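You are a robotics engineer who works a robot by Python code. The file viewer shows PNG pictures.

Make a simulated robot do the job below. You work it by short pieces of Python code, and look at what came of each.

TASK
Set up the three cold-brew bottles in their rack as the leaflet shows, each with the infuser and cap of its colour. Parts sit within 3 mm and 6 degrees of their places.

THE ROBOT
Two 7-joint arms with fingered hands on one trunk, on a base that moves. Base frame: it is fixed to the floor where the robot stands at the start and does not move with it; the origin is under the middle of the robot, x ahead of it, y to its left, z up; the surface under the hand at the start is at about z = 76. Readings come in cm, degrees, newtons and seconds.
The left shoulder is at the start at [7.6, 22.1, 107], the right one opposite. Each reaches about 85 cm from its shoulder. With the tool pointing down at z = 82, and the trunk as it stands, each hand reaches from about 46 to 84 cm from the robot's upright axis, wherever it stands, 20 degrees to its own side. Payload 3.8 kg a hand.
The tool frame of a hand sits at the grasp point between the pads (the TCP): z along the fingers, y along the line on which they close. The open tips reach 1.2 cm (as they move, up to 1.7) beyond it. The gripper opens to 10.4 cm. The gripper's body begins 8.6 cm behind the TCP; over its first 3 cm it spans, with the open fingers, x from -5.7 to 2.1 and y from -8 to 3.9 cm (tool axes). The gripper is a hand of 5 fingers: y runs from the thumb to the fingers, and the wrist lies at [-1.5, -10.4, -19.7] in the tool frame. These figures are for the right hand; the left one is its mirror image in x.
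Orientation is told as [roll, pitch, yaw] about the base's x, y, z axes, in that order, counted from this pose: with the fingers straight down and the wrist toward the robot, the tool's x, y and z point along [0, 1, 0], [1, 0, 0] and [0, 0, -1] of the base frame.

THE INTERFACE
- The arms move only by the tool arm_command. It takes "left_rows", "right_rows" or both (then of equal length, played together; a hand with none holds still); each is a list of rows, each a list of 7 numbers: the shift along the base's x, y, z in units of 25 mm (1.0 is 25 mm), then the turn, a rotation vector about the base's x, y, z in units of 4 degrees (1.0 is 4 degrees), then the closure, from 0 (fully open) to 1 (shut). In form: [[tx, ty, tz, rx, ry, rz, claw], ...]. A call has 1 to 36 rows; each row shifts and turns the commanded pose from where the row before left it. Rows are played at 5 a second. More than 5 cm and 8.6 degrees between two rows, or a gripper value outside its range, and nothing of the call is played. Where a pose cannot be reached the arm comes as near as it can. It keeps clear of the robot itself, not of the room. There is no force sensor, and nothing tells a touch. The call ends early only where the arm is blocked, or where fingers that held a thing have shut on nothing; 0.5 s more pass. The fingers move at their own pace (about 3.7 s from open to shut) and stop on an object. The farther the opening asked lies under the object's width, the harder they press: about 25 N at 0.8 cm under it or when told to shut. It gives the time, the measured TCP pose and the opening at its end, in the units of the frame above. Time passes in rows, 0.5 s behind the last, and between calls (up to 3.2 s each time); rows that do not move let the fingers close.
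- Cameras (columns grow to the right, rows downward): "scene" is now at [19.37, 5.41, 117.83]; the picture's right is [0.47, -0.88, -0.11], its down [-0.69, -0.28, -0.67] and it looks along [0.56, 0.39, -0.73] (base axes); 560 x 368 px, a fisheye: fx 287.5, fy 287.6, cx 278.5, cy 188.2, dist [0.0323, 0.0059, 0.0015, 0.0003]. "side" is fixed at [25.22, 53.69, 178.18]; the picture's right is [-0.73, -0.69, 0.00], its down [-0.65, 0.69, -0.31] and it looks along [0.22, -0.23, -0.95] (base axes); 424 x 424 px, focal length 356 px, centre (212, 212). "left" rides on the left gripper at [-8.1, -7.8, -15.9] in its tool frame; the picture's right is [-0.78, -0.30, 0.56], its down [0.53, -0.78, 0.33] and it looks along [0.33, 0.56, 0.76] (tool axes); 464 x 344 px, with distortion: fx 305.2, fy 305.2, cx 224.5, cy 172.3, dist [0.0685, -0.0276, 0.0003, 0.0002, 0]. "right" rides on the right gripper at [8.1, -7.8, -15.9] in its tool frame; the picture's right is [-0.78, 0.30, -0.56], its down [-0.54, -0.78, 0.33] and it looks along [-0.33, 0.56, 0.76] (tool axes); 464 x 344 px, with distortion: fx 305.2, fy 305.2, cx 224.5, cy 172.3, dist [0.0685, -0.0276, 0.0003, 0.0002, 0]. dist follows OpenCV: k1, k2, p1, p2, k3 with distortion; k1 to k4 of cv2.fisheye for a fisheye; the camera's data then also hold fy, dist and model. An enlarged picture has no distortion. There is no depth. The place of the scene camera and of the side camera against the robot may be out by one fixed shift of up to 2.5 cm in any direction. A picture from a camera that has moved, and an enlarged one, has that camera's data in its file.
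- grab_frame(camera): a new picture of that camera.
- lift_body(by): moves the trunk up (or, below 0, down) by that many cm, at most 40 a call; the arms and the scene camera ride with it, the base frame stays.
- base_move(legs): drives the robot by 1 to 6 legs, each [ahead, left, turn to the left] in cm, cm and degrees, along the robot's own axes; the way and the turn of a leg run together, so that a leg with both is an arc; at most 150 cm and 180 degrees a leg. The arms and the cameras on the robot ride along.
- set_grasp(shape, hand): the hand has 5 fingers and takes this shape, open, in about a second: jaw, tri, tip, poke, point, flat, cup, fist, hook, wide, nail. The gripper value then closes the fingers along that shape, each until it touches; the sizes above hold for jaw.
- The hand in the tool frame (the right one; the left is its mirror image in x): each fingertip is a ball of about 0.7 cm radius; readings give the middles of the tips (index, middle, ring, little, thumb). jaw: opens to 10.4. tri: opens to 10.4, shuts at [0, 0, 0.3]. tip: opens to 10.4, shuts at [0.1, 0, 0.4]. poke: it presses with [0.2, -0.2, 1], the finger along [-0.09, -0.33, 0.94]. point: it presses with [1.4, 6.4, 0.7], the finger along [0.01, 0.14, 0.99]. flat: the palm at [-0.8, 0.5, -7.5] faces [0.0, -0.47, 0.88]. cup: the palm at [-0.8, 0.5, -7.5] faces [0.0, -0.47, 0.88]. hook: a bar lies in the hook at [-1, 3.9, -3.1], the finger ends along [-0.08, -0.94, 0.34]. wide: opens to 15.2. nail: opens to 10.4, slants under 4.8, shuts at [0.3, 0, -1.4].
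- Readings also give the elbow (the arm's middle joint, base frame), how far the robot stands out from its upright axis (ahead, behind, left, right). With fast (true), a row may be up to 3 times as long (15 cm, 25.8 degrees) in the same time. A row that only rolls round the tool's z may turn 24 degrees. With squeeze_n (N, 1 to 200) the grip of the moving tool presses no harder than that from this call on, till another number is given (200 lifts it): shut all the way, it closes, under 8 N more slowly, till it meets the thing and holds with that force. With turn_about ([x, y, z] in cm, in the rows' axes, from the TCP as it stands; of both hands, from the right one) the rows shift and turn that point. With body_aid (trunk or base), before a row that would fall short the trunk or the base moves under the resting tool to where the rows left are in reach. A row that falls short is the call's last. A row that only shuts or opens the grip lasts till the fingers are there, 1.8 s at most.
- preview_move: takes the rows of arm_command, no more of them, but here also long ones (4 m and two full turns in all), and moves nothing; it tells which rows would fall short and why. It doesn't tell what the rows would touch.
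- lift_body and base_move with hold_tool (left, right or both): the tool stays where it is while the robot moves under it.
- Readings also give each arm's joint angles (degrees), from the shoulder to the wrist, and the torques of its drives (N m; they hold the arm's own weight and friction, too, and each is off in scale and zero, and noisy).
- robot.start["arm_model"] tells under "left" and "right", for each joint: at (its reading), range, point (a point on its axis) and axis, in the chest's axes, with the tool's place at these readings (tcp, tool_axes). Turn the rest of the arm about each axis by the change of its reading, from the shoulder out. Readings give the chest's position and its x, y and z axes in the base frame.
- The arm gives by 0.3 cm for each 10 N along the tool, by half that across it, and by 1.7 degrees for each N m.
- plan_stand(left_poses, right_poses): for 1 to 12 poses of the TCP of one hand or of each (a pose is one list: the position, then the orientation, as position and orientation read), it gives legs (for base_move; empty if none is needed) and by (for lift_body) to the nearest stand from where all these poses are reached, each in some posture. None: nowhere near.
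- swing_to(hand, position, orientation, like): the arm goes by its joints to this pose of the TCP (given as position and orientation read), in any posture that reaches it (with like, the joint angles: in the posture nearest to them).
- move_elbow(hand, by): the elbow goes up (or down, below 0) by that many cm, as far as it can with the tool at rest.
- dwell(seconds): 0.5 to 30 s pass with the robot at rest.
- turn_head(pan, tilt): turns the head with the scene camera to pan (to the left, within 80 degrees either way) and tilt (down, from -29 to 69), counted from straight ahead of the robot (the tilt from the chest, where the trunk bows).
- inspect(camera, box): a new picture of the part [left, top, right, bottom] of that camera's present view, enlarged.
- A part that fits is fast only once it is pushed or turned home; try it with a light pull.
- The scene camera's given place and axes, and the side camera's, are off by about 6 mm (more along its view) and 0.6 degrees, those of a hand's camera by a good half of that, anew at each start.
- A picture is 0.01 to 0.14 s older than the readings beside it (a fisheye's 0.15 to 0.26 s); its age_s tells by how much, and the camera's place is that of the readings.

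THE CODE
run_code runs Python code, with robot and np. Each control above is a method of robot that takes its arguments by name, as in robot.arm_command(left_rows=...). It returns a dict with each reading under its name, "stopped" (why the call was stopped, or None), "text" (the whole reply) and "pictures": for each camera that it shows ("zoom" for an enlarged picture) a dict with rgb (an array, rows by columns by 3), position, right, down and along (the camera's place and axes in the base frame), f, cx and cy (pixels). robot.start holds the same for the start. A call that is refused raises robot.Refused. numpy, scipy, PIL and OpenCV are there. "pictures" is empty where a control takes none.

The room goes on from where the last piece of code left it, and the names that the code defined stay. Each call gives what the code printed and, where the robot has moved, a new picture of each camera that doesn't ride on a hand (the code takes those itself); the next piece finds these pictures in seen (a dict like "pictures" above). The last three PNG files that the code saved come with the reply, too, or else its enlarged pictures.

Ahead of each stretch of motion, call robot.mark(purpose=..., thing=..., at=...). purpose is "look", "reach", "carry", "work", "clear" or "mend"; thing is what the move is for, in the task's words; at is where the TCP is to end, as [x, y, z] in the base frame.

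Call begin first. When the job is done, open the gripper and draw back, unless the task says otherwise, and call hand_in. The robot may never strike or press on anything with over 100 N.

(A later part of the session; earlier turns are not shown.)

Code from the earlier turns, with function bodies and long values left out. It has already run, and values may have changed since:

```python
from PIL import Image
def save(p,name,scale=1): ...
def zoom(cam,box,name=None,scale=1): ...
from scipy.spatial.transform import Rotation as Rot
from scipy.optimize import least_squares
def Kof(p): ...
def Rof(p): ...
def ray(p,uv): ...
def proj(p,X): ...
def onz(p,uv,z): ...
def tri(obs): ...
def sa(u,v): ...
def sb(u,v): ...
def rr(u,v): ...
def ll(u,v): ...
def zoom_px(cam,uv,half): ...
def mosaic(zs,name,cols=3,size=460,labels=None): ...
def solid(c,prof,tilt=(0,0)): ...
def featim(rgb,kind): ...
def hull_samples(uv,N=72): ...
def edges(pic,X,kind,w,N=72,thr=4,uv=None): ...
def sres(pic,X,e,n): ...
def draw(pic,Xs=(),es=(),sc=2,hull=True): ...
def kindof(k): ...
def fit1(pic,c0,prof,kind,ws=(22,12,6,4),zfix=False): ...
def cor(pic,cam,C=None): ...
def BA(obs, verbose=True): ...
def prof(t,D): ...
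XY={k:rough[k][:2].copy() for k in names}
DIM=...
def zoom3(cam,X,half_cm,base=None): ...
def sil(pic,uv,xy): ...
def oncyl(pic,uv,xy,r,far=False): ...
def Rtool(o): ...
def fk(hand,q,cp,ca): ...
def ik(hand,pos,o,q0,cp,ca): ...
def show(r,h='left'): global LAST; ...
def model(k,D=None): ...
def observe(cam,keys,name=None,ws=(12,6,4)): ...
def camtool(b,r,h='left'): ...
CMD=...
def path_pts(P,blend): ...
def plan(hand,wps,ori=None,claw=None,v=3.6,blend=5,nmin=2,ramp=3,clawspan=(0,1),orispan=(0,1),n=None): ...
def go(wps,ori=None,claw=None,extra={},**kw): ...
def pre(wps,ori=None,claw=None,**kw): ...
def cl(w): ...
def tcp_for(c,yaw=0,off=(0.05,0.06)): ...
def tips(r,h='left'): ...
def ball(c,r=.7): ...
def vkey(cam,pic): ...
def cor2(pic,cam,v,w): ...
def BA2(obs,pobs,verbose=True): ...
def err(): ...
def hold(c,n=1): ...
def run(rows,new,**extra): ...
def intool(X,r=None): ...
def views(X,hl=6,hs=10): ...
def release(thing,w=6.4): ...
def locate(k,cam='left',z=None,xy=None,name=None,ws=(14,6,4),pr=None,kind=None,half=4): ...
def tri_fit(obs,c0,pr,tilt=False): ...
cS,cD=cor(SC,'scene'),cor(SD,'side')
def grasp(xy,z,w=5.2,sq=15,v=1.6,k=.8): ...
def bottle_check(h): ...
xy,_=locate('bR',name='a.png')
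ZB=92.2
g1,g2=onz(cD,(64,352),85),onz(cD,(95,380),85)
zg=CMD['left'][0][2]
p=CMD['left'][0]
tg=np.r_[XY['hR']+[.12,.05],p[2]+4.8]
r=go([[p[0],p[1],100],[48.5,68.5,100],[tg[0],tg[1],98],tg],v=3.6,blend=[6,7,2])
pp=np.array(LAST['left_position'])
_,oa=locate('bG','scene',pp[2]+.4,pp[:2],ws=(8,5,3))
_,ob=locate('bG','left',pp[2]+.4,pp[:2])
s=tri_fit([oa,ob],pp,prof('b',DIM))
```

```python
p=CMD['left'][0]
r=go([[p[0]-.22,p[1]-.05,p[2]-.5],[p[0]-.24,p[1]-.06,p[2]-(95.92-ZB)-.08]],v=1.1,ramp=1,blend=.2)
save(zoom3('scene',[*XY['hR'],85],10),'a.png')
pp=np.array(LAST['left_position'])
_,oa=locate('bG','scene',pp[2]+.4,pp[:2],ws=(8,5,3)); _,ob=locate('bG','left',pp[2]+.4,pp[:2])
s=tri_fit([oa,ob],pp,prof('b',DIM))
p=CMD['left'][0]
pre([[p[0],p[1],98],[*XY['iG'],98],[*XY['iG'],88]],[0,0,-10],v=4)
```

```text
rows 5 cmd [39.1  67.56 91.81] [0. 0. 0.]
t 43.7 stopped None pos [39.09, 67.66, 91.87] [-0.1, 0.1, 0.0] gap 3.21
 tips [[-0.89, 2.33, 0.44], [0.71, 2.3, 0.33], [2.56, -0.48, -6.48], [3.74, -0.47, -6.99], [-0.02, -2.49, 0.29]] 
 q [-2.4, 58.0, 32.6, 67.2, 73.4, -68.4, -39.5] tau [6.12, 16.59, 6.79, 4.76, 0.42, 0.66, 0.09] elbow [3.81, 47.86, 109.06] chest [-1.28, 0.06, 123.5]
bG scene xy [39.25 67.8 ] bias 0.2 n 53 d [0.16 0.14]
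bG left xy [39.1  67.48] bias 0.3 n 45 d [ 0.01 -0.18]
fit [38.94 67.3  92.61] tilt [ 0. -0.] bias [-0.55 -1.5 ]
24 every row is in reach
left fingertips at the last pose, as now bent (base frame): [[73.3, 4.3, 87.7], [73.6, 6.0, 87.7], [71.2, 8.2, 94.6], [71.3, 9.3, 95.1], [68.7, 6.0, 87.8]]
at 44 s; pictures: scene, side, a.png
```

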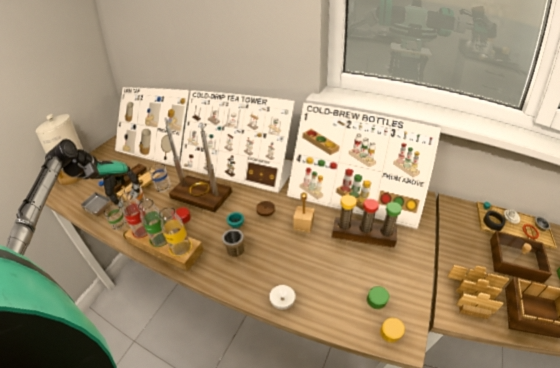

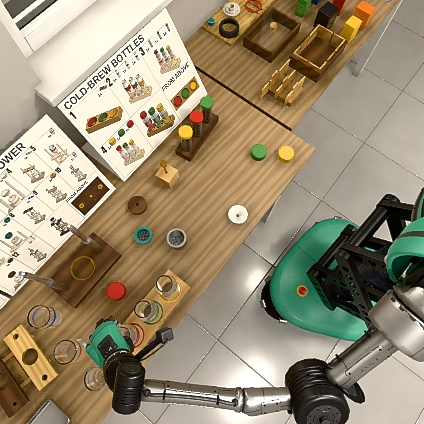

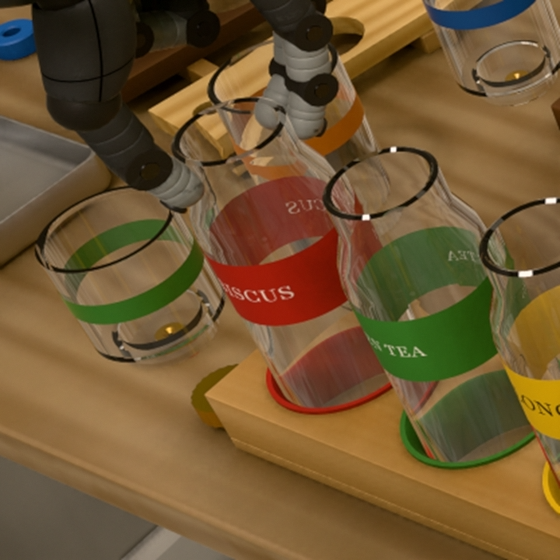

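```python
release('red bottle')
robot.mark(purpose='reach',thing='yellow infuser',at=[68.6,17.3,88.1])
p=CMD['left'][0]; tg=np.r_[XY['iY']+[.05,0],91.5]
r=go([[p[0],p[1],98],[tg[0],tg[1],96.5],tg],[0,0,-10],blend=[3,4],v=4,orispan=(.1,.9))
xy,oi=locate('iY',name='a.png')
BXY={}
for c in 'YGR': BXY[c],_=locate('b'+c,'side',ZB,XY['h'+c],half=5)
save(zoom3('side',[*XY['hG'],86],13),'b.png',2)
save(zoom3('scene',[*XY['iY'],88],9),'c.png',1.5)
for k in ('iR','iG'): locate(k,'scene')
locate('iR');
```

```text
rows 1 cmd [39.1  67.56 91.81] [0. 0. 0.]
t 45.4 stopped None pos [39.02, 67.59, 92.09] [-0.1, 0.1, 0.0] gap 6.44
 tips [[-0.9, 3.96, 0.42], [0.74, 3.86, 0.38], [2.49, -0.74, -5.61], [3.55, -0.81, -6.24], [-0.01, -3.97, 0.32]] 
 q [-2.3, 58.1, 32.6, 67.1, 73.4, -68.5, -39.5] tau [5.97, 15.78, 6.14, 3.92, 0.4, 0.46, 0.04] elbow [3.81, 47.86, 109.06] chest [-1.29, 0.03, 123.5]
rows 20 cmd [68.67 17.28 91.5 ] [  0.   0. -10.]
t 49.9 stopped None pos [68.6, 17.4, 91.59] [-0.1, 0.0, -10.0] gap 6.44
 tips [[-0.9, 3.96, 0.42], [0.74, 3.86, 0.38], [2.53, -0.71, -5.48], [3.55, -0.81, -6.24], [-0.01, -3.97, 0.32]] 
 q [56.3, 16.7, -33.9, 57.9, 31.6, -63.1, 8.5] tau [17.68, 0.16, 4.16, 5.16, -0.14, 0.76, 0.03] elbow [26.67, 28.75, 108.23] chest [-1.27, -0.0, 123.45]
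iY left xy [68.59 17.24] bias 0.2 n 70 d [-0.03 -0.04]
bY side xy [40.55 52.37] bias 0.6 n 72 d [-0.01 -0.11]
bG side xy [39.94 59.98] bias 0.7 n 72 d [ 0.05 -0.05]
bR side xy [39.12 67.55] bias 0.6 n 72 d [-0.1  -0.02]
iR scene xy [69.8 11.4] bias 0.1 n 55 d [-0.1  -0.05]
iG scene xy [71.15  5.56] bias 0.2 n 41 d [-0.06 -0.04]
iR left xy [69.89 11.47] bias 0.3 n 72 d [-0.01  0.03]
at 50 s; pictures: scene, side, a.png, b.png, c.png
```

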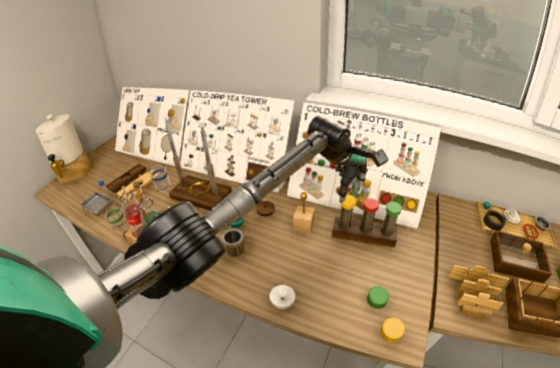

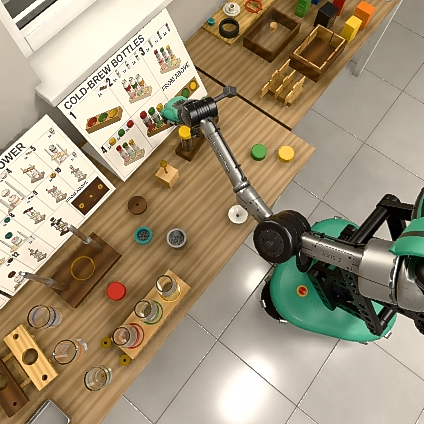

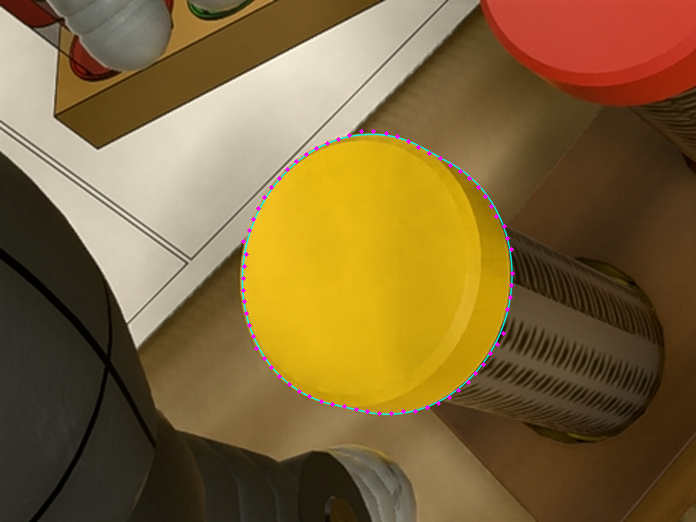

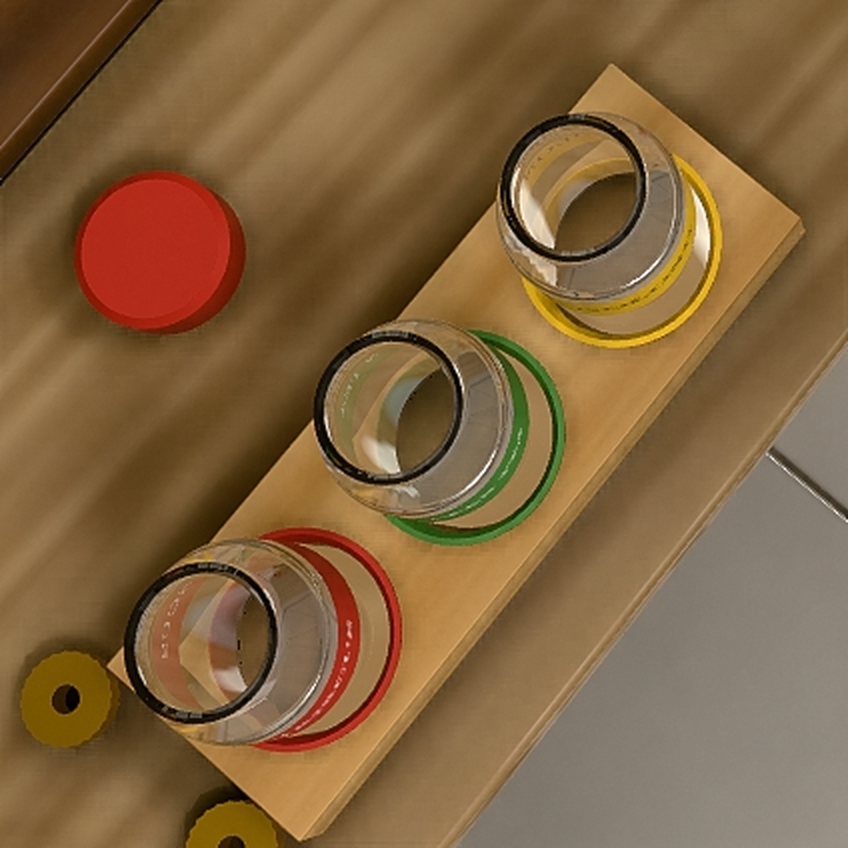

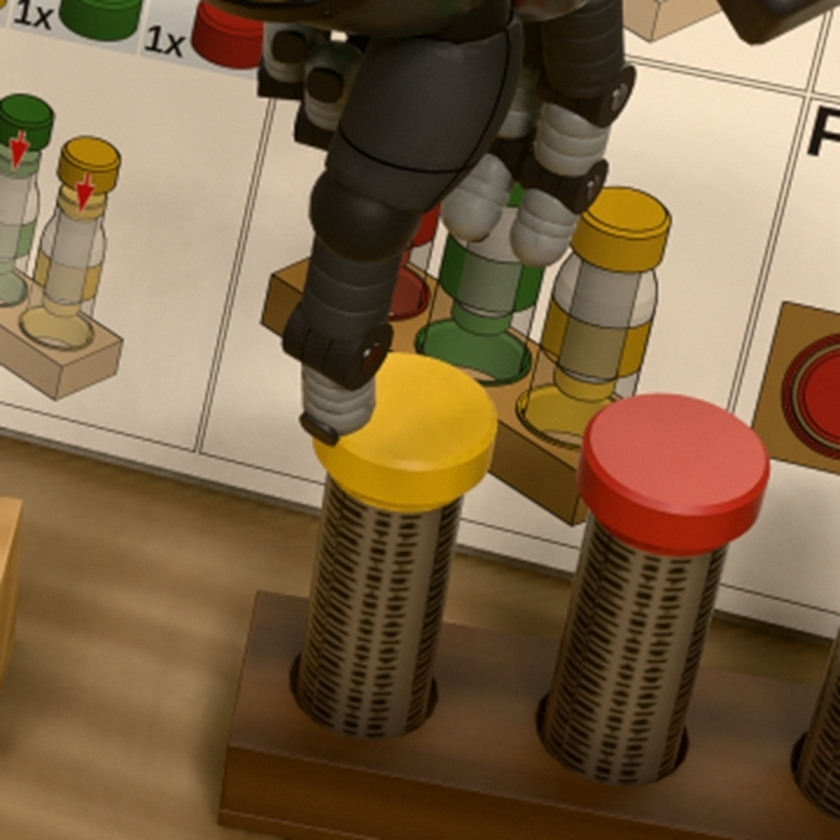

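```python
r=grasp(xy+[.02,0],87.95,sq=12)
zl,zs,b=views([*XY['iY'],85],5,8); save(zl,'a.png',2); save(zs,'b.png',1.5)
```

```text
rows 5 cmd [68.67 17.15 87.88] [  0.   0. -10.]
t 52.5 stopped None pos [68.68, 17.2, 88.02] [-0.1, -0.1, -10.0] gap 3.43
 tips [[-0.77, 2.24, 0.4], [1.01, 2.47, 0.39], [2.5, -0.69, -6.07], [3.58, -0.83, -6.66], [-0.15, -2.62, 0.27]] 
 q [54.6, 15.3, -34.3, 53.8, 30.8, -58.1, 7.7] tau [17.29, 0.52, 3.43, 5.62, -0.12, 0.69, 0.06] elbow [26.73, 28.28, 107.44] chest [-1.28, 0.01, 123.45]
at 52 s; pictures: scene, side, a.png, b.png
```

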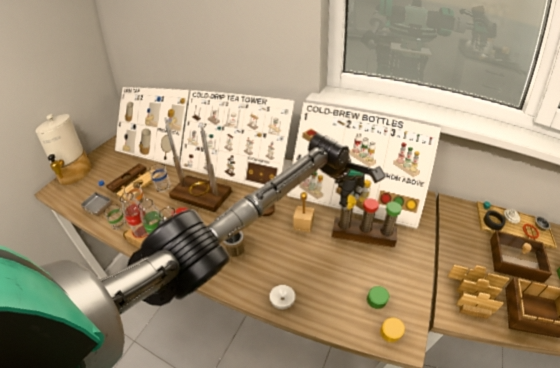

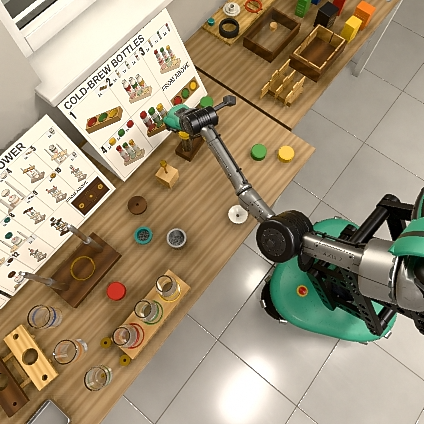

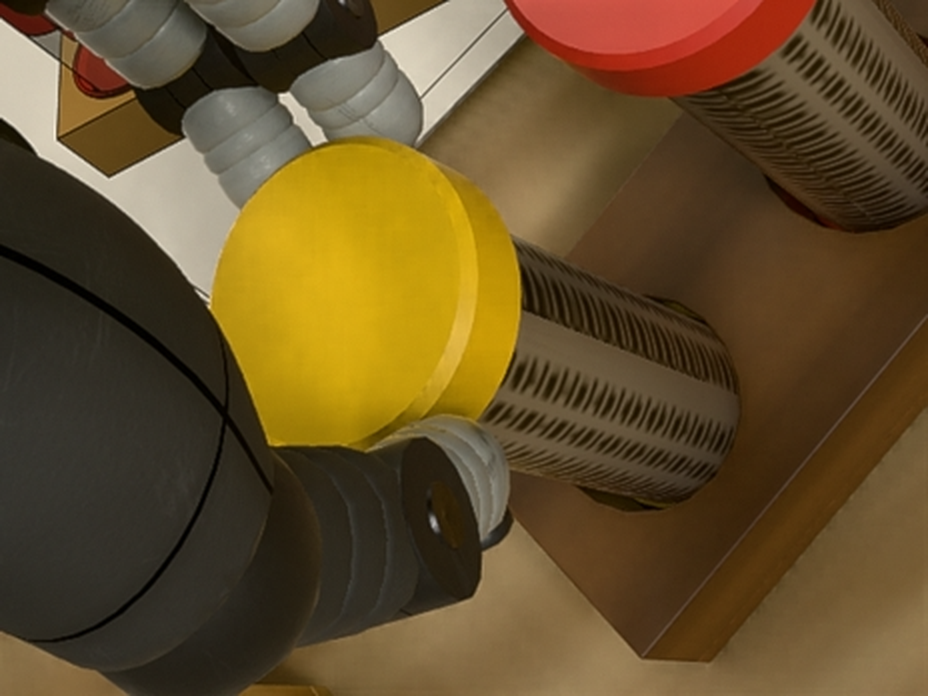

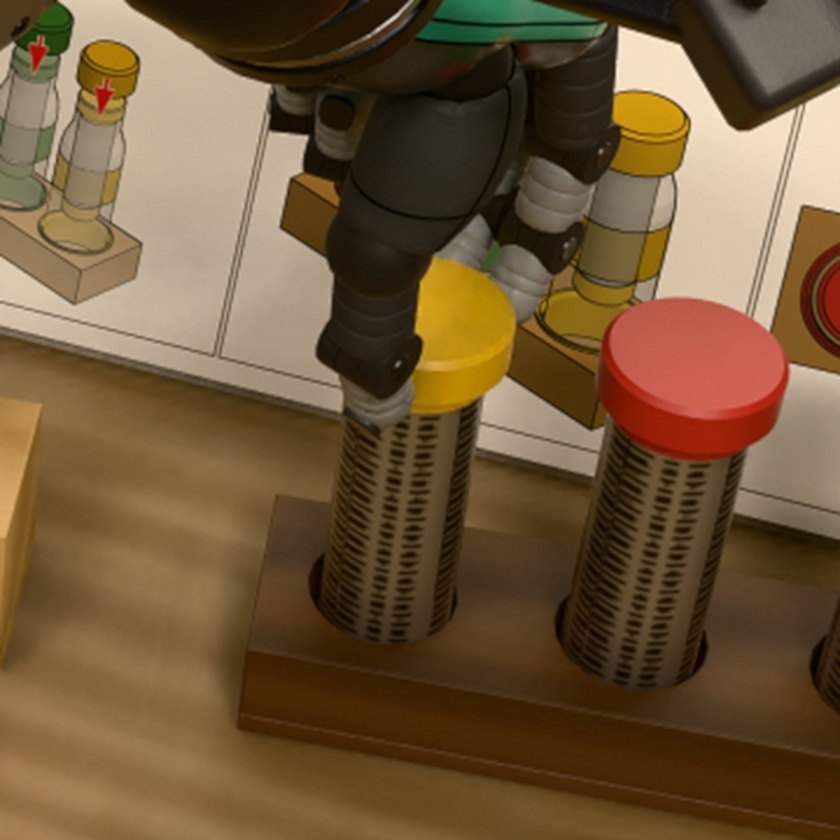

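```python
def plan_slowstart(wps,ori=None,slow=(0.6,1.2,1.6,2.0),**kw):
    # straight slow rise, flowing into the rest of the path
    p0=CMD['left'][0].copy(); c=CMD['left'][2]
    rows=[[0,0,s/2.5,0,0,0,float(c)] for s in slow]
    CMD['left'][0]=p0+[0,0,sum(slow)]
    r2,new=plan('left',wps,ori,**kw); CMD['left'][0]=p0
    a=np.array(r2[0])+np.array(r2[1]); a[6]=r2[1][6]
    return rows+[a.tolist()]+r2[2:],new
def carry_inf(c,name):
    robot.mark(purpose='carry',thing=name+' infuser',at=[float(BXY[c][0]),float(BXY[c][1]),93.1])
    p=CMD['left'][0]; tg=np.r_[BXY[c],105.0]
    rows,new=plan_slowstart([[p[0],p[1],104.5],[tg[0]+1,tg[1]-2,107.5],tg],v=3.8,blend=[9,2])
    return run(rows,new)
r=carry_inf('Y','yellow')
def inf_views(c):
    global zl,zs
    zl,zs,b=views([*BXY[c],98.5],6,8.5)
    cc=np.r_[BXY[c],LAST['left_position'][2]+.3]; M=[solid([*BXY[c],ZB],[(0,2.03)]),solid(cc,prof('i',DIM)),solid(cc,[(-1.2,1.6),(-11.9,1.6)])]
    Image.fromarray(draw(cor(zl,'left'),M)).save('a.png'); Image.fromarray(draw(cor(zs,'scene'),M)).save('b.png')
inf_views('Y')
```

```text
rows 21 cmd [ 40.55  52.37 105.  ] [  0.   0. -10.]
t 57.3 stopped None pos [40.5, 52.56, 105.16] [-0.1, -0.1, -10.0] gap 3.38
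 tips [[-0.9, 2.25, 0.47], [1.01, 2.47, 0.39], [2.43, -0.51, -6.39], [3.65, -0.5, -6.96], [-0.01, -2.6, 0.29]] 
 q [0.5, 53.1, 39.1, 102.2, 67.7, -90.9, -19.5] tau [6.44, 12.95, 5.59, 3.05, 0.11, 0.77, 0.0] elbow [4.3, 46.87, 107.41] chest [-1.3, 0.02, 123.54]
at 57 s; pictures: scene, side, a.png, b.png
```

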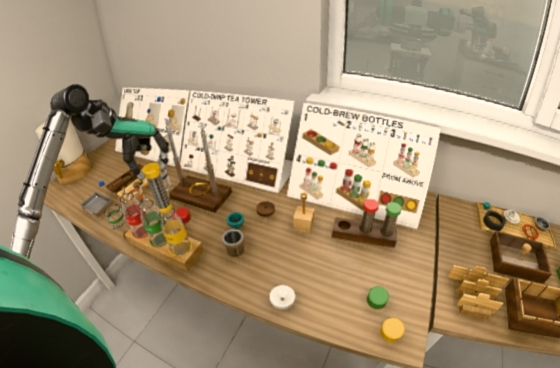

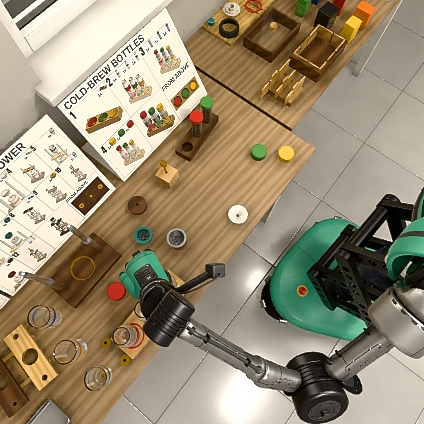

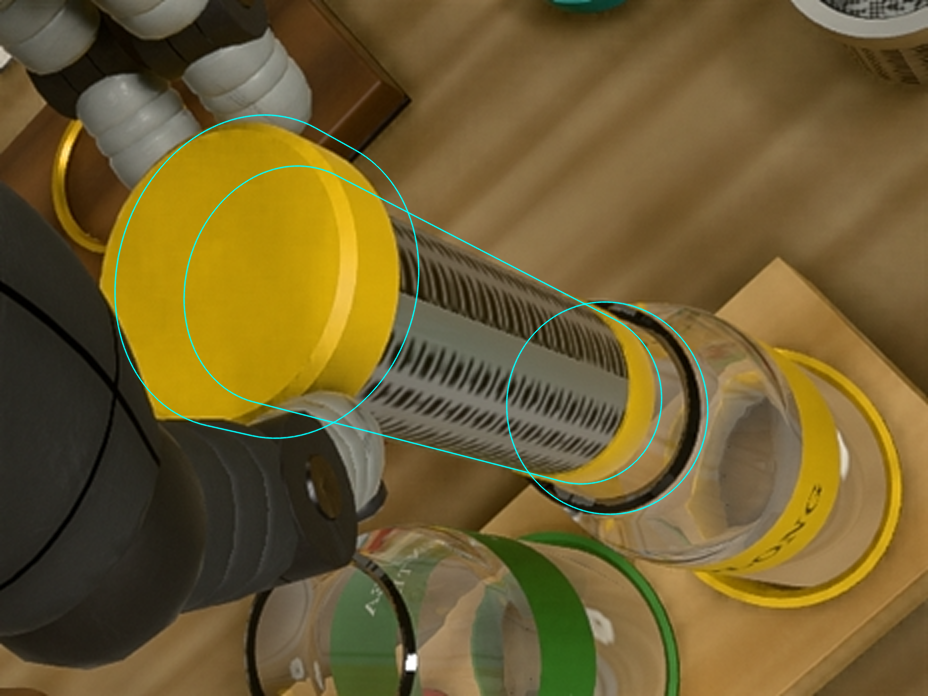

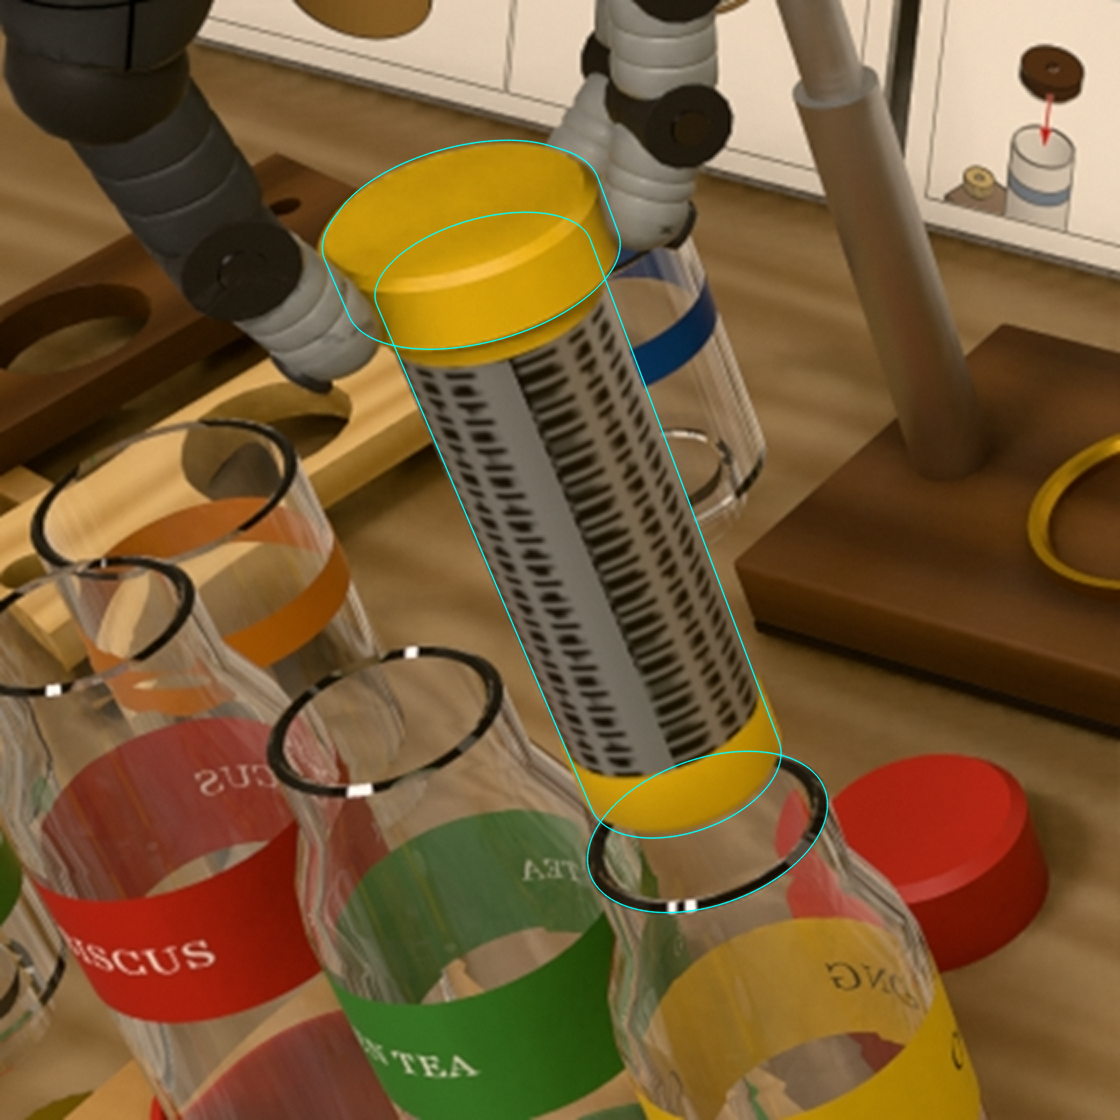

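```python
FOOT=[(-10.9,1.58),(-11.75,1.58),(-11.9,1.45)]
def recentre(pz,c,ws=(8,4,3),pr=None,kind='D',z=None):
    pr=pr or [(0,2.03)]; z=z or ZB; X=np.r_[BXY[c],z]; v=X[:2].copy()
    for w in ws:
        e,n=edges(pz,solid([*v,z],pr),kind,w)
        v=least_squares(lambda v:sres(pz,solid([*v,z],pr),e,n),v,loss='cauchy',f_scale=.7).x
    q=dict(pz); q['position']=pz['position']-np.r_[v-X[:2],0]; print('ref seen off by',v-X[:2]); return q
def inf_fit(c):
    ps=[recentre(cor(zl,'left'),c),recentre(cor(zs,'scene'),c)]
    v=np.r_[np.array(LAST['left_position'])+[0,0,.3],.01,.01]; HP=prof('i',DIM); bias={'Y':.8,'R':.4,'G':.4}[c]
    for w in (14,8,4,3):
        ob=[]
        for pz in ps:
            e,n=edges(pz,solid(v[:3],HP,v[3:5]),c,w); ob.append((pz,HP,e,n))
            e,n=edges(pz,solid(v[:3],FOOT,v[3:5]),c,w); d=proj(pz,v[:3]-[0,0,12])-proj(pz,v[:3]); d/=np.linalg.norm(d); k=n@d>0.05
            ob.append((pz,FOOT,e[k],n[k]))
        v=least_squares(lambda v:np.concatenate([sres(pz,solid(v[:3],pr,v[3:5]),e,n)-bias for pz,pr,e,n in ob]),v,loss='cauchy',f_scale=max(.7,w/6)).x
    foot=v[:3]+Rot.from_rotvec(np.radians([v[3],v[4],0])).apply([0,0,-11.9])
    print('head',v[:3],'tilt',v[3:],'head off',v[:2]-BXY[c],'foot off',foot[:2]-BXY[c],'foot above rim',round(foot[2]-ZB,2),'in tool',intool(v[:3]))
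    for i,(pz,nme) in enumerate(zip(ps,('a.png','b.png'))):
        Image.fromarray(draw(pz,[solid([*BXY[c],ZB],[(0,2.03)]),solid(v[:3],HP,v[3:5]),solid(v[:3],FOOT,v[3:5])],[ob[2*i][2],ob[2*i+1][2]],sc=1.7)).save(nme)
    return v,foot
v,foot=inf_fit('Y')
```

```text
ref seen off by [0.08 0.12]
ref seen off by [-0.01 -0.  ]
head [ 40.52  52.5  105.49] tilt [-0.9  -0.15] head off [-0.03  0.14] foot off [ 0.   -0.05] foot above rim 1.39 in tool [-0.05  0.03 -0.33]
at 57 s; pictures: a.png, b.png
```

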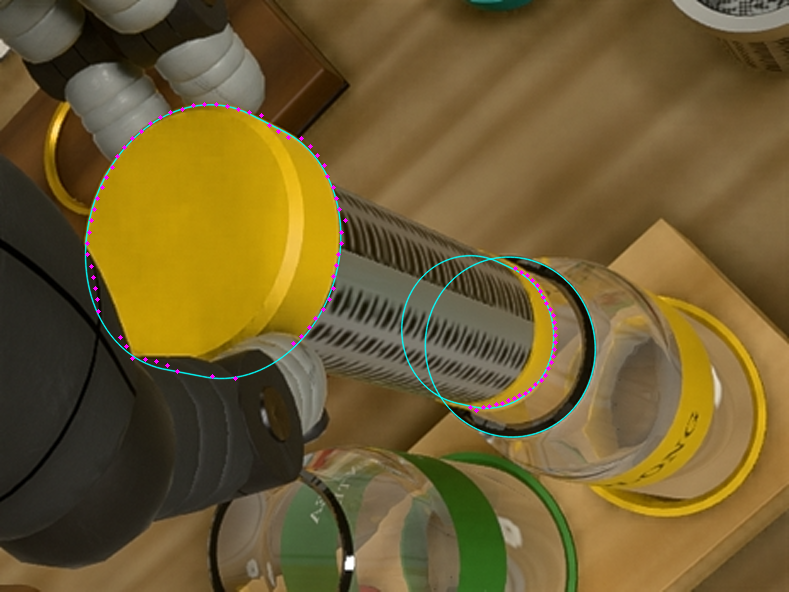

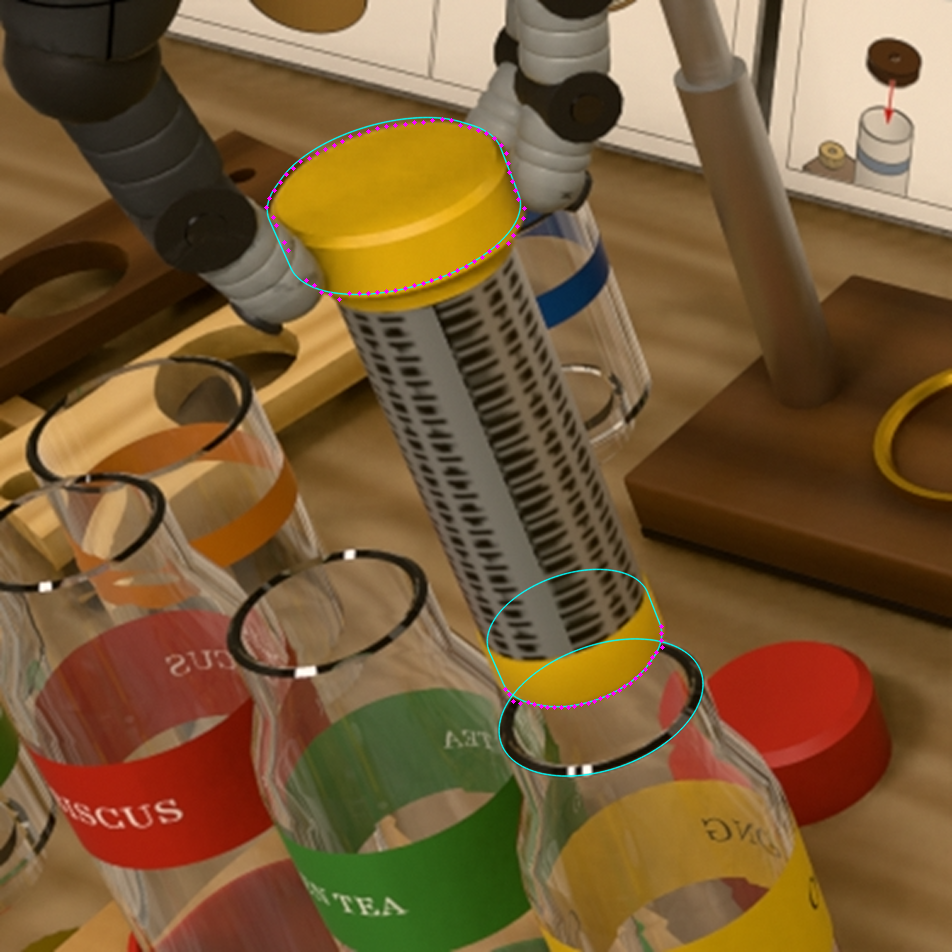

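```python
def inf_enter(c,v,foot):
    global INS
    p=CMD['left'][0]; df=BXY[c]-foot[:2]; dh=BXY[c]-v[:2]; h=foot[2]-ZB
    INS=np.r_[p[:2]+dh,p[2]-(v[2]-ZB-1.22)]
    return go([np.r_[p[:2]+df,p[2]-h*.5],np.r_[p[:2]+df,p[2]-h-1.0]],v=.8,ramp=1,blend=.2)
r=inf_enter('Y',v,foot)
zl,zs,b=views([*BXY['Y'],96],6,8.5); save(zl,'a.png',1.5); save(zs,'b.png',1.3)
```

```text
rows 4 cmd [ 40.54  52.42 102.61] [  0.   0. -10.]
t 58.4 stopped None pos [40.53, 52.43, 102.69] [-0.1, -0.1, -10.0] gap 3.38
 tips [[-0.9, 2.25, 0.47], [1.01, 2.47, 0.39], [2.43, -0.51, -6.39], [3.65, -0.5, -6.96], [-0.01, -2.6, 0.29]] 
 q [-1.3, 50.7, 38.9, 102.1, 66.2, -88.7, -21.3] tau [6.35, 12.65, 5.73, 3.64, 0.19, 0.75, 0.04] elbow [3.52, 45.75, 106.1] chest [-1.3, 0.03, 123.54]
at 58 s; pictures: scene, side, a.png, b.png
```

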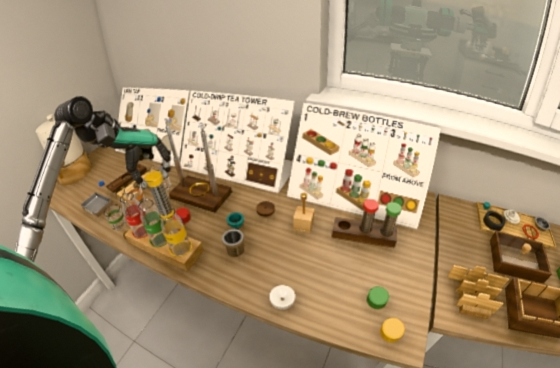

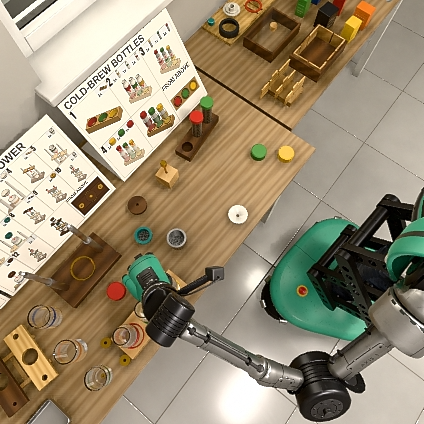

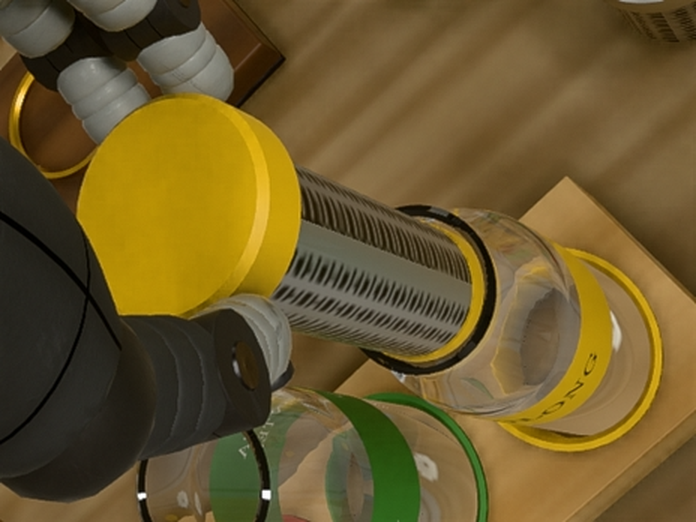

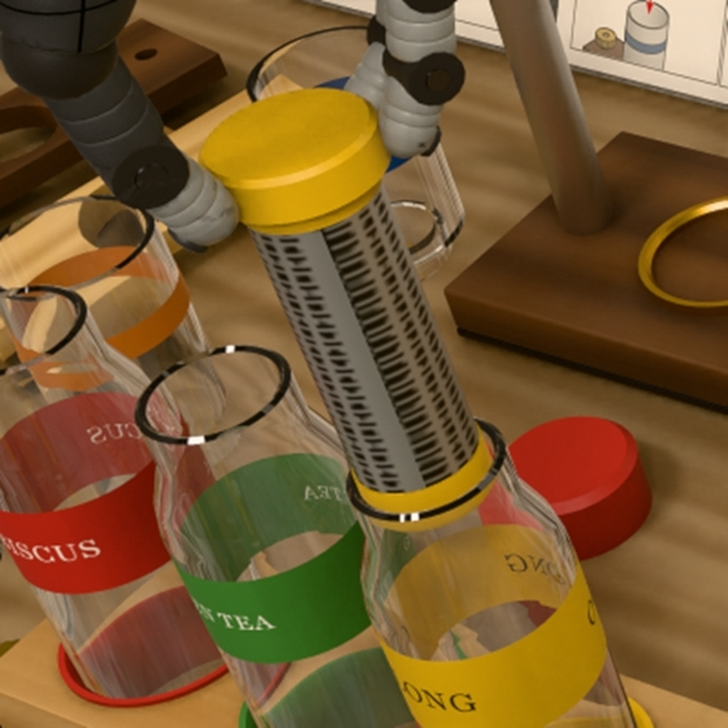

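```python
r=go([INS+[0,.07,-.05]],v=1.6,ramp=2)
zl,zs,b=views([*BXY['Y'],91],5,6); save(zl,'a.png',1.5); save(zs,'b.png',1.5)
```

```text
rows 9 cmd [40.57 52.3  92.88] [  0.   0. -10.]
t 60.7 stopped None pos [40.42, 52.28, 93.15] [0.0, -0.3, -9.8] gap 3.38
 tips [[-0.81, 2.23, 0.4], [0.79, 2.31, 0.32], [2.43, -0.51, -6.39], [3.65, -0.5, -6.96], [-0.01, -2.6, 0.29]] 
 q [-6.4, 42.5, 35.6, 99.3, 61.2, -78.5, -28.1] tau [4.62, 10.31, 4.11, 3.71, 0.11, 0.22, 0.08] elbow [1.78, 43.0, 103.17] chest [-1.3, -0.06, 123.55]
at 61 s; pictures: scene, side, a.png, b.png
```

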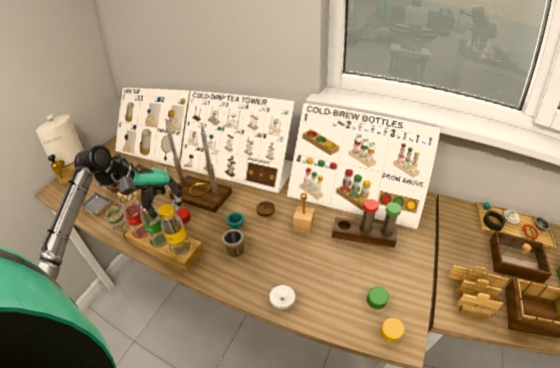

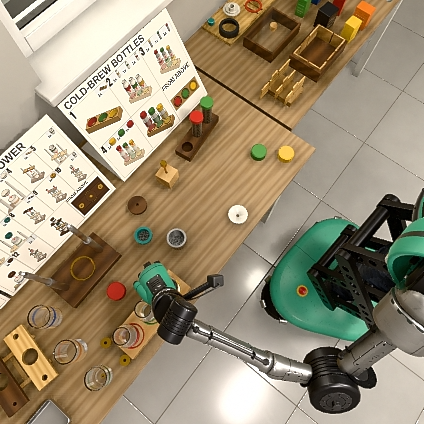

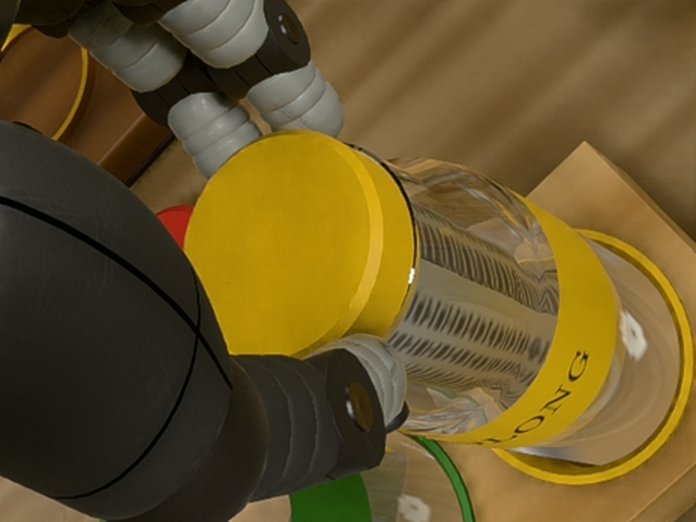

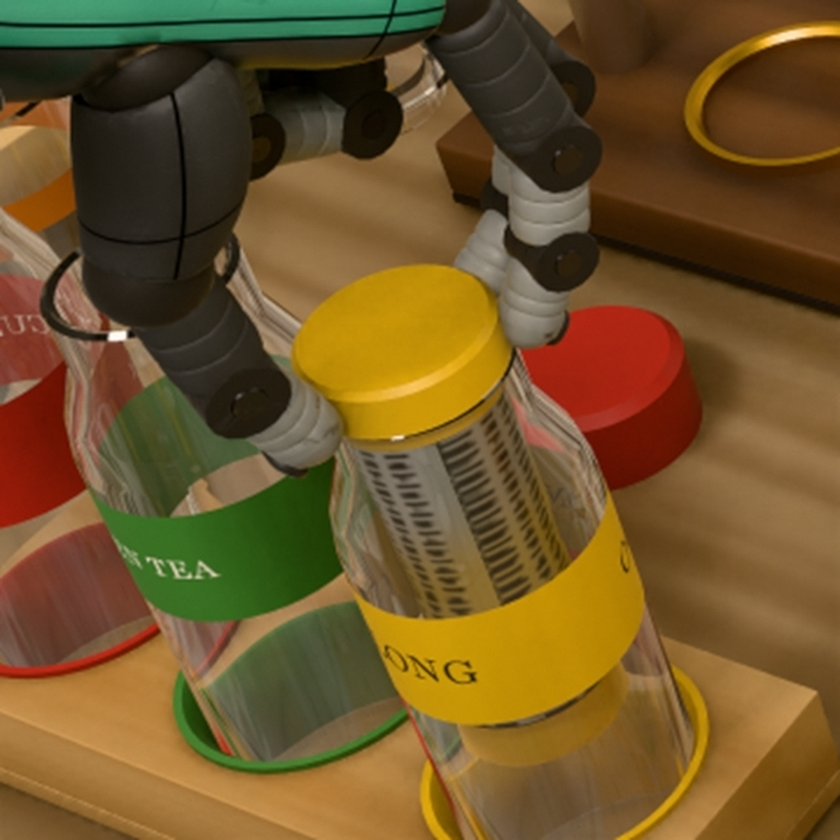

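```python
release('yellow infuser')
robot.mark(purpose='reach',thing='green infuser',at=[71.2,5.6,88.0])
p=CMD['left'][0]; tg=np.r_[XY['iG']+[.03,-.05],91.5]
W=[[p[0],p[1],99],[tg[0],tg[1],96.5],tg]
rp=pre(W[:2]+[[tg[0],tg[1],87.7]],blend=[3,4],v=4); assert 'every row' in rp['text']
r=go(W,blend=[3,4],v=4)
xy,oi=locate('iG',name='a.png')
ZI=ZB+1.22; IXY={}
IXY['Y'],_=locate('iY','side',ZI,BXY['Y'],'b.png',half=5)
```

```text
rows 1 cmd [40.57 52.3  92.88] [  0.   0. -10.]
t 62.4 stopped None pos [40.47, 52.25, 92.96] [-0.1, -0.2, -9.9] gap 6.45
 tips [[-0.77, 3.88, 0.37], [0.86, 3.91, 0.41], [2.48, -0.72, -5.59], [3.63, -0.69, -6.33], [-0.03, -3.95, 0.28]] 
 q [-6.4, 42.4, 35.6, 99.2, 61.2, -78.5, -28.2] tau [6.15, 12.34, 5.3, 4.56, 0.28, 0.57, 0.04] elbow [1.78, 43.0, 103.17] chest [-1.25, -0.02, 123.54]
21 every row is in reach
left fingertips at the last pose, as now bent (base frame): [[74.8, 4.1, 87.4], [75.1, 5.8, 87.4], [70.9, 8.2, 93.4], [71.1, 9.3, 94.1], [67.2, 6.3, 87.5]]
rows 20 cmd [71.23  5.55 91.5 ] [  0.   0. -10.]
t 66.8 stopped None pos [71.18, 5.58, 91.58] [0.0, 0.0, -10.1] gap 6.46
 tips [[-0.77, 3.88, 0.37], [0.86, 3.91, 0.41], [2.5, -0.74, -5.52], [3.65, -0.86, -6.17], [-0.03, -3.95, 0.28]] 
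 q [67.9, -1.3, -39.9, 33.5, 26.3, -55.4, 14.6] tau [18.61, -1.67, 2.65, 5.72, -0.26, 0.72, 0.05] elbow [29.82, 19.52, 113.08] chest [-1.21, 0.03, 123.62]
iG left xy [71.3   5.54] bias 0.7 n 71 d [ 0.1  -0.06]
iY side xy [40.54 52.44] bias 2.3 n 71 d [-0.01  0.08]
at 67 s; pictures: scene, side, a.png, b.png
```

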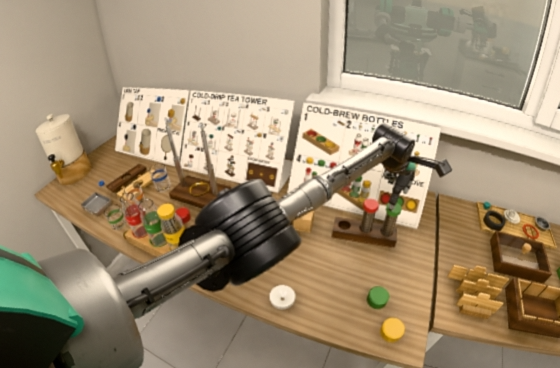

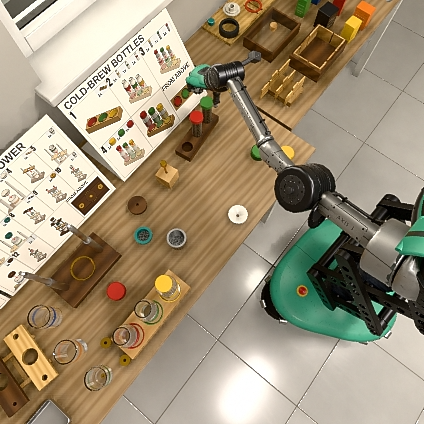

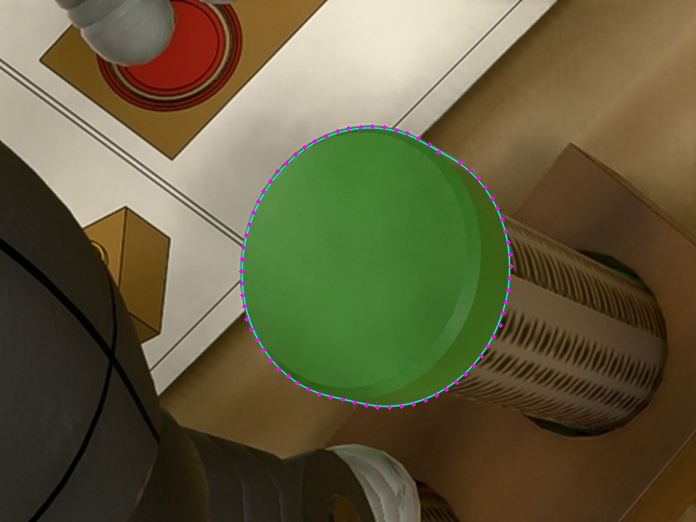

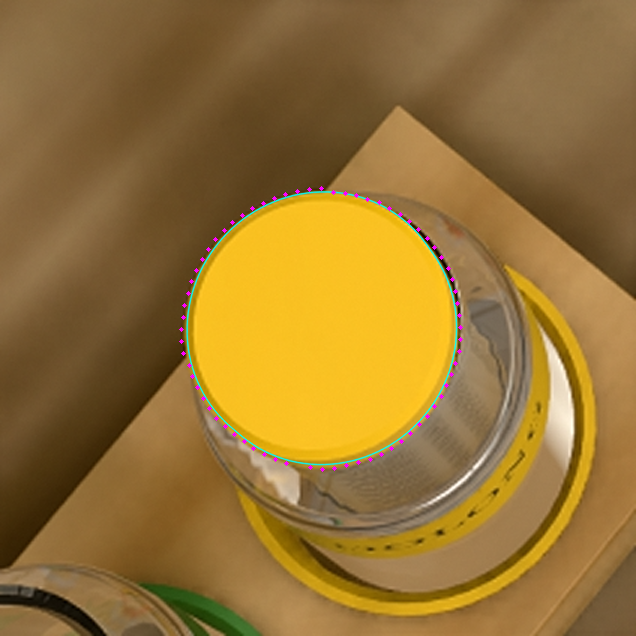

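```python
r=grasp(xy+[-.03,0],87.95,sq=12)
assert 2.9<r['left_finger_gap']<4.1 and r['stopped'] is None
def carry_inf(c,name,via):
    robot.mark(purpose='carry',thing=name+' infuser',at=[float(BXY[c][0]),float(BXY[c][1]),93.1])
    p=CMD['left'][0]; tg=np.r_[BXY[c],104.8]
    rows,new=plan_slowstart([[p[0],p[1],99],via,[tg[0]+1,tg[1]-1.5,108],tg],v=3.8,blend=[5,8,2])
    return run(rows,new)
r=carry_inf('G','green',[62,10,105])
inf_views('G'); v,foot=inf_fit('G')
```

```text
rows 5 cmd [71.31  5.52 87.89] [  0.   0. -10.]
t 69.5 stopped None pos [71.23, 5.55, 87.9] [0.0, -0.1, -10.1] gap 3.48
 tips [[-0.87, 2.36, 0.39], [0.82, 2.39, 0.47], [2.56, -0.64, -6.06], [3.6, -0.76, -6.61], [-0.17, -2.52, 0.25]] 
 q [70.0, -3.3, -47.6, 23.4, 33.3, -47.2, 14.1] tau [19.03, -2.08, 2.3, 4.66, -0.2, 0.71, 0.02] elbow [30.27, 18.09, 113.69] chest [-1.2, 0.03, 123.6]
rows 26 cmd [ 39.94  59.98 104.8 ] [  0.   0. -10.]
t 75.2 stopped None pos [39.91, 59.96, 104.85] [0.0, 0.0, -10.0] gap 3.37
 tips [[-0.87, 2.36, 0.39], [0.9, 2.44, 0.38], [2.53, -0.41, -6.73], [3.75, -0.69, -7.03], [-0.17, -2.52, 0.25]] 
 q [-5.9, 63.5, 41.3, 86.1, 77.9, -83.6, -29.8] tau [6.72, 15.5, 6.31, 2.88, 0.39, 0.65, 0.04] elbow [3.1, 49.12, 111.88] chest [-1.23, 0.05, 123.65]
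ref seen off by [ 0.13 -0.13]
ref seen off by [0.01 0.04]
head [ 40.04  60.06 104.97] tilt [-0.6  -0.01] head off [0.1  0.08] foot off [ 0.1  -0.04] foot above rim 0.87 in tool [ 0.12  0.11 -0.12]
at 75 s; pictures: scene, side, a.png, b.png
```

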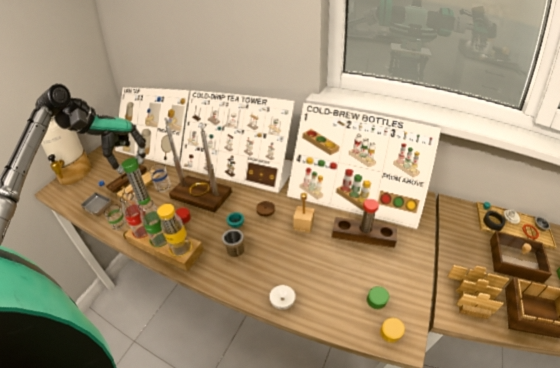

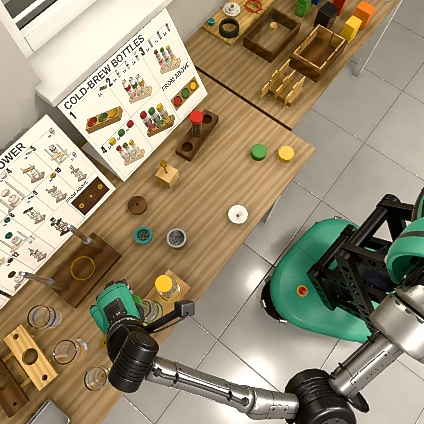

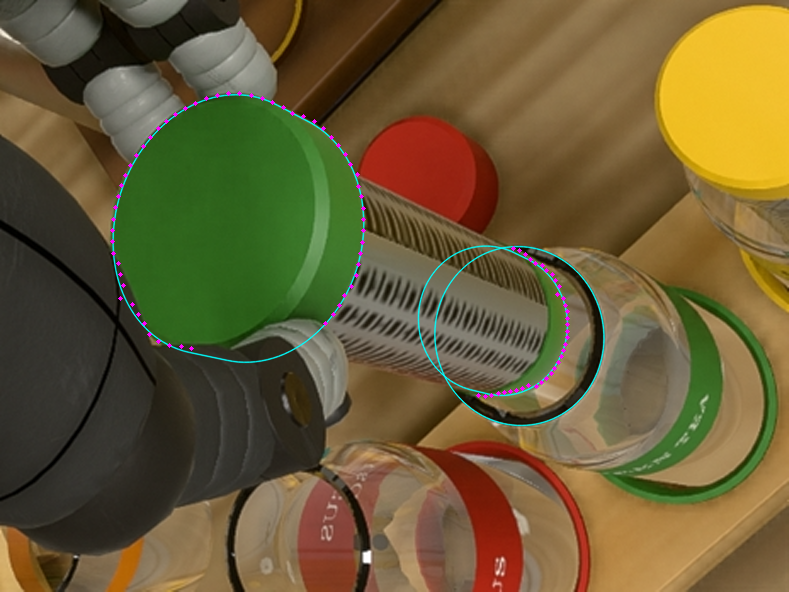

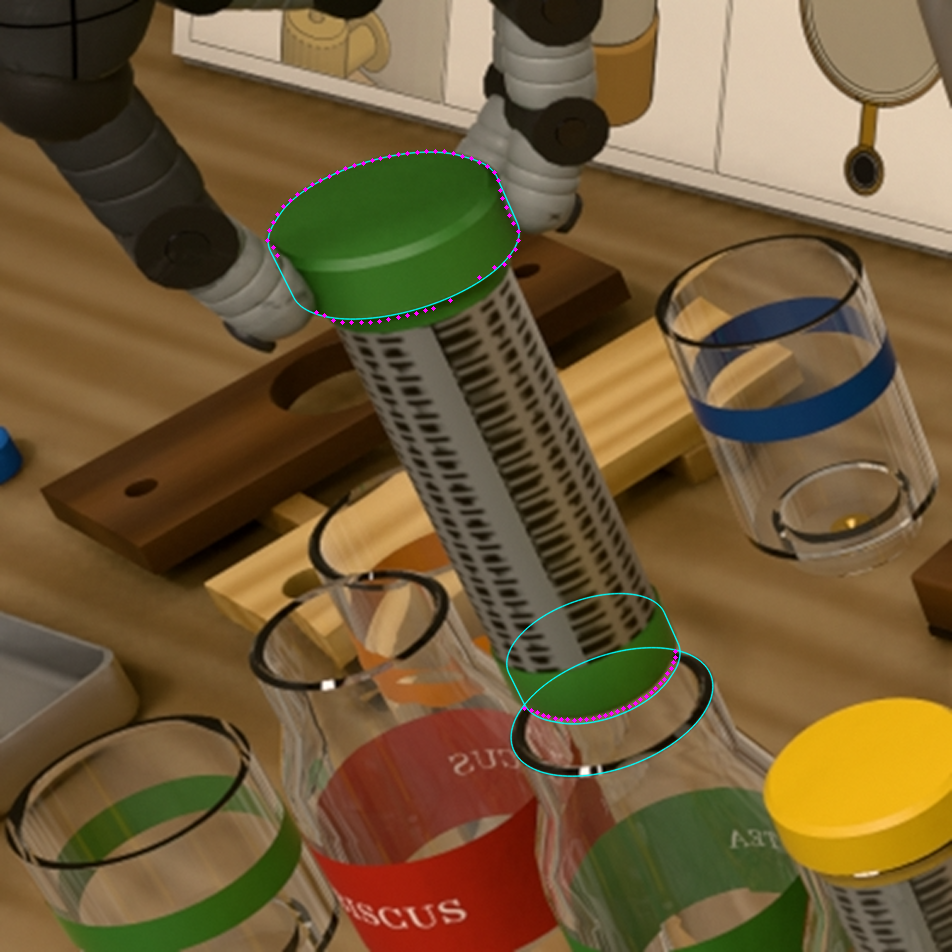

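```python
v[:3]+=[-.04,-.05,.1]; foot+=[-.03,-.03,.1]
r=inf_enter('G',v,foot)
zl,zs,b=views([*BXY['G'],96],6,8.5); save(zl,'a.png',1.5); save(zs,'b.png',1.3)
```

```text
rows 4 cmd [ 39.86  60.05 102.83] [  0.   0. -10.]
t 76.3 stopped None pos [39.85, 60.08, 102.84] [0.0, 0.0, -10.1] gap 3.34
 tips [[-0.87, 2.36, 0.39], [0.9, 2.44, 0.38], [2.53, -0.41, -6.73], [3.75, -0.69, -7.03], [-0.17, -2.52, 0.25]] 
 q [-6.8, 61.4, 40.9, 86.3, 76.8, -82.0, -31.0] tau [6.34, 14.77, 6.41, 3.4, 0.28, 0.61, 0.11] elbow [2.78, 48.68, 110.96] chest [-1.23, 0.05, 123.65]
at 76 s; pictures: scene, side, a.png, b.png
```

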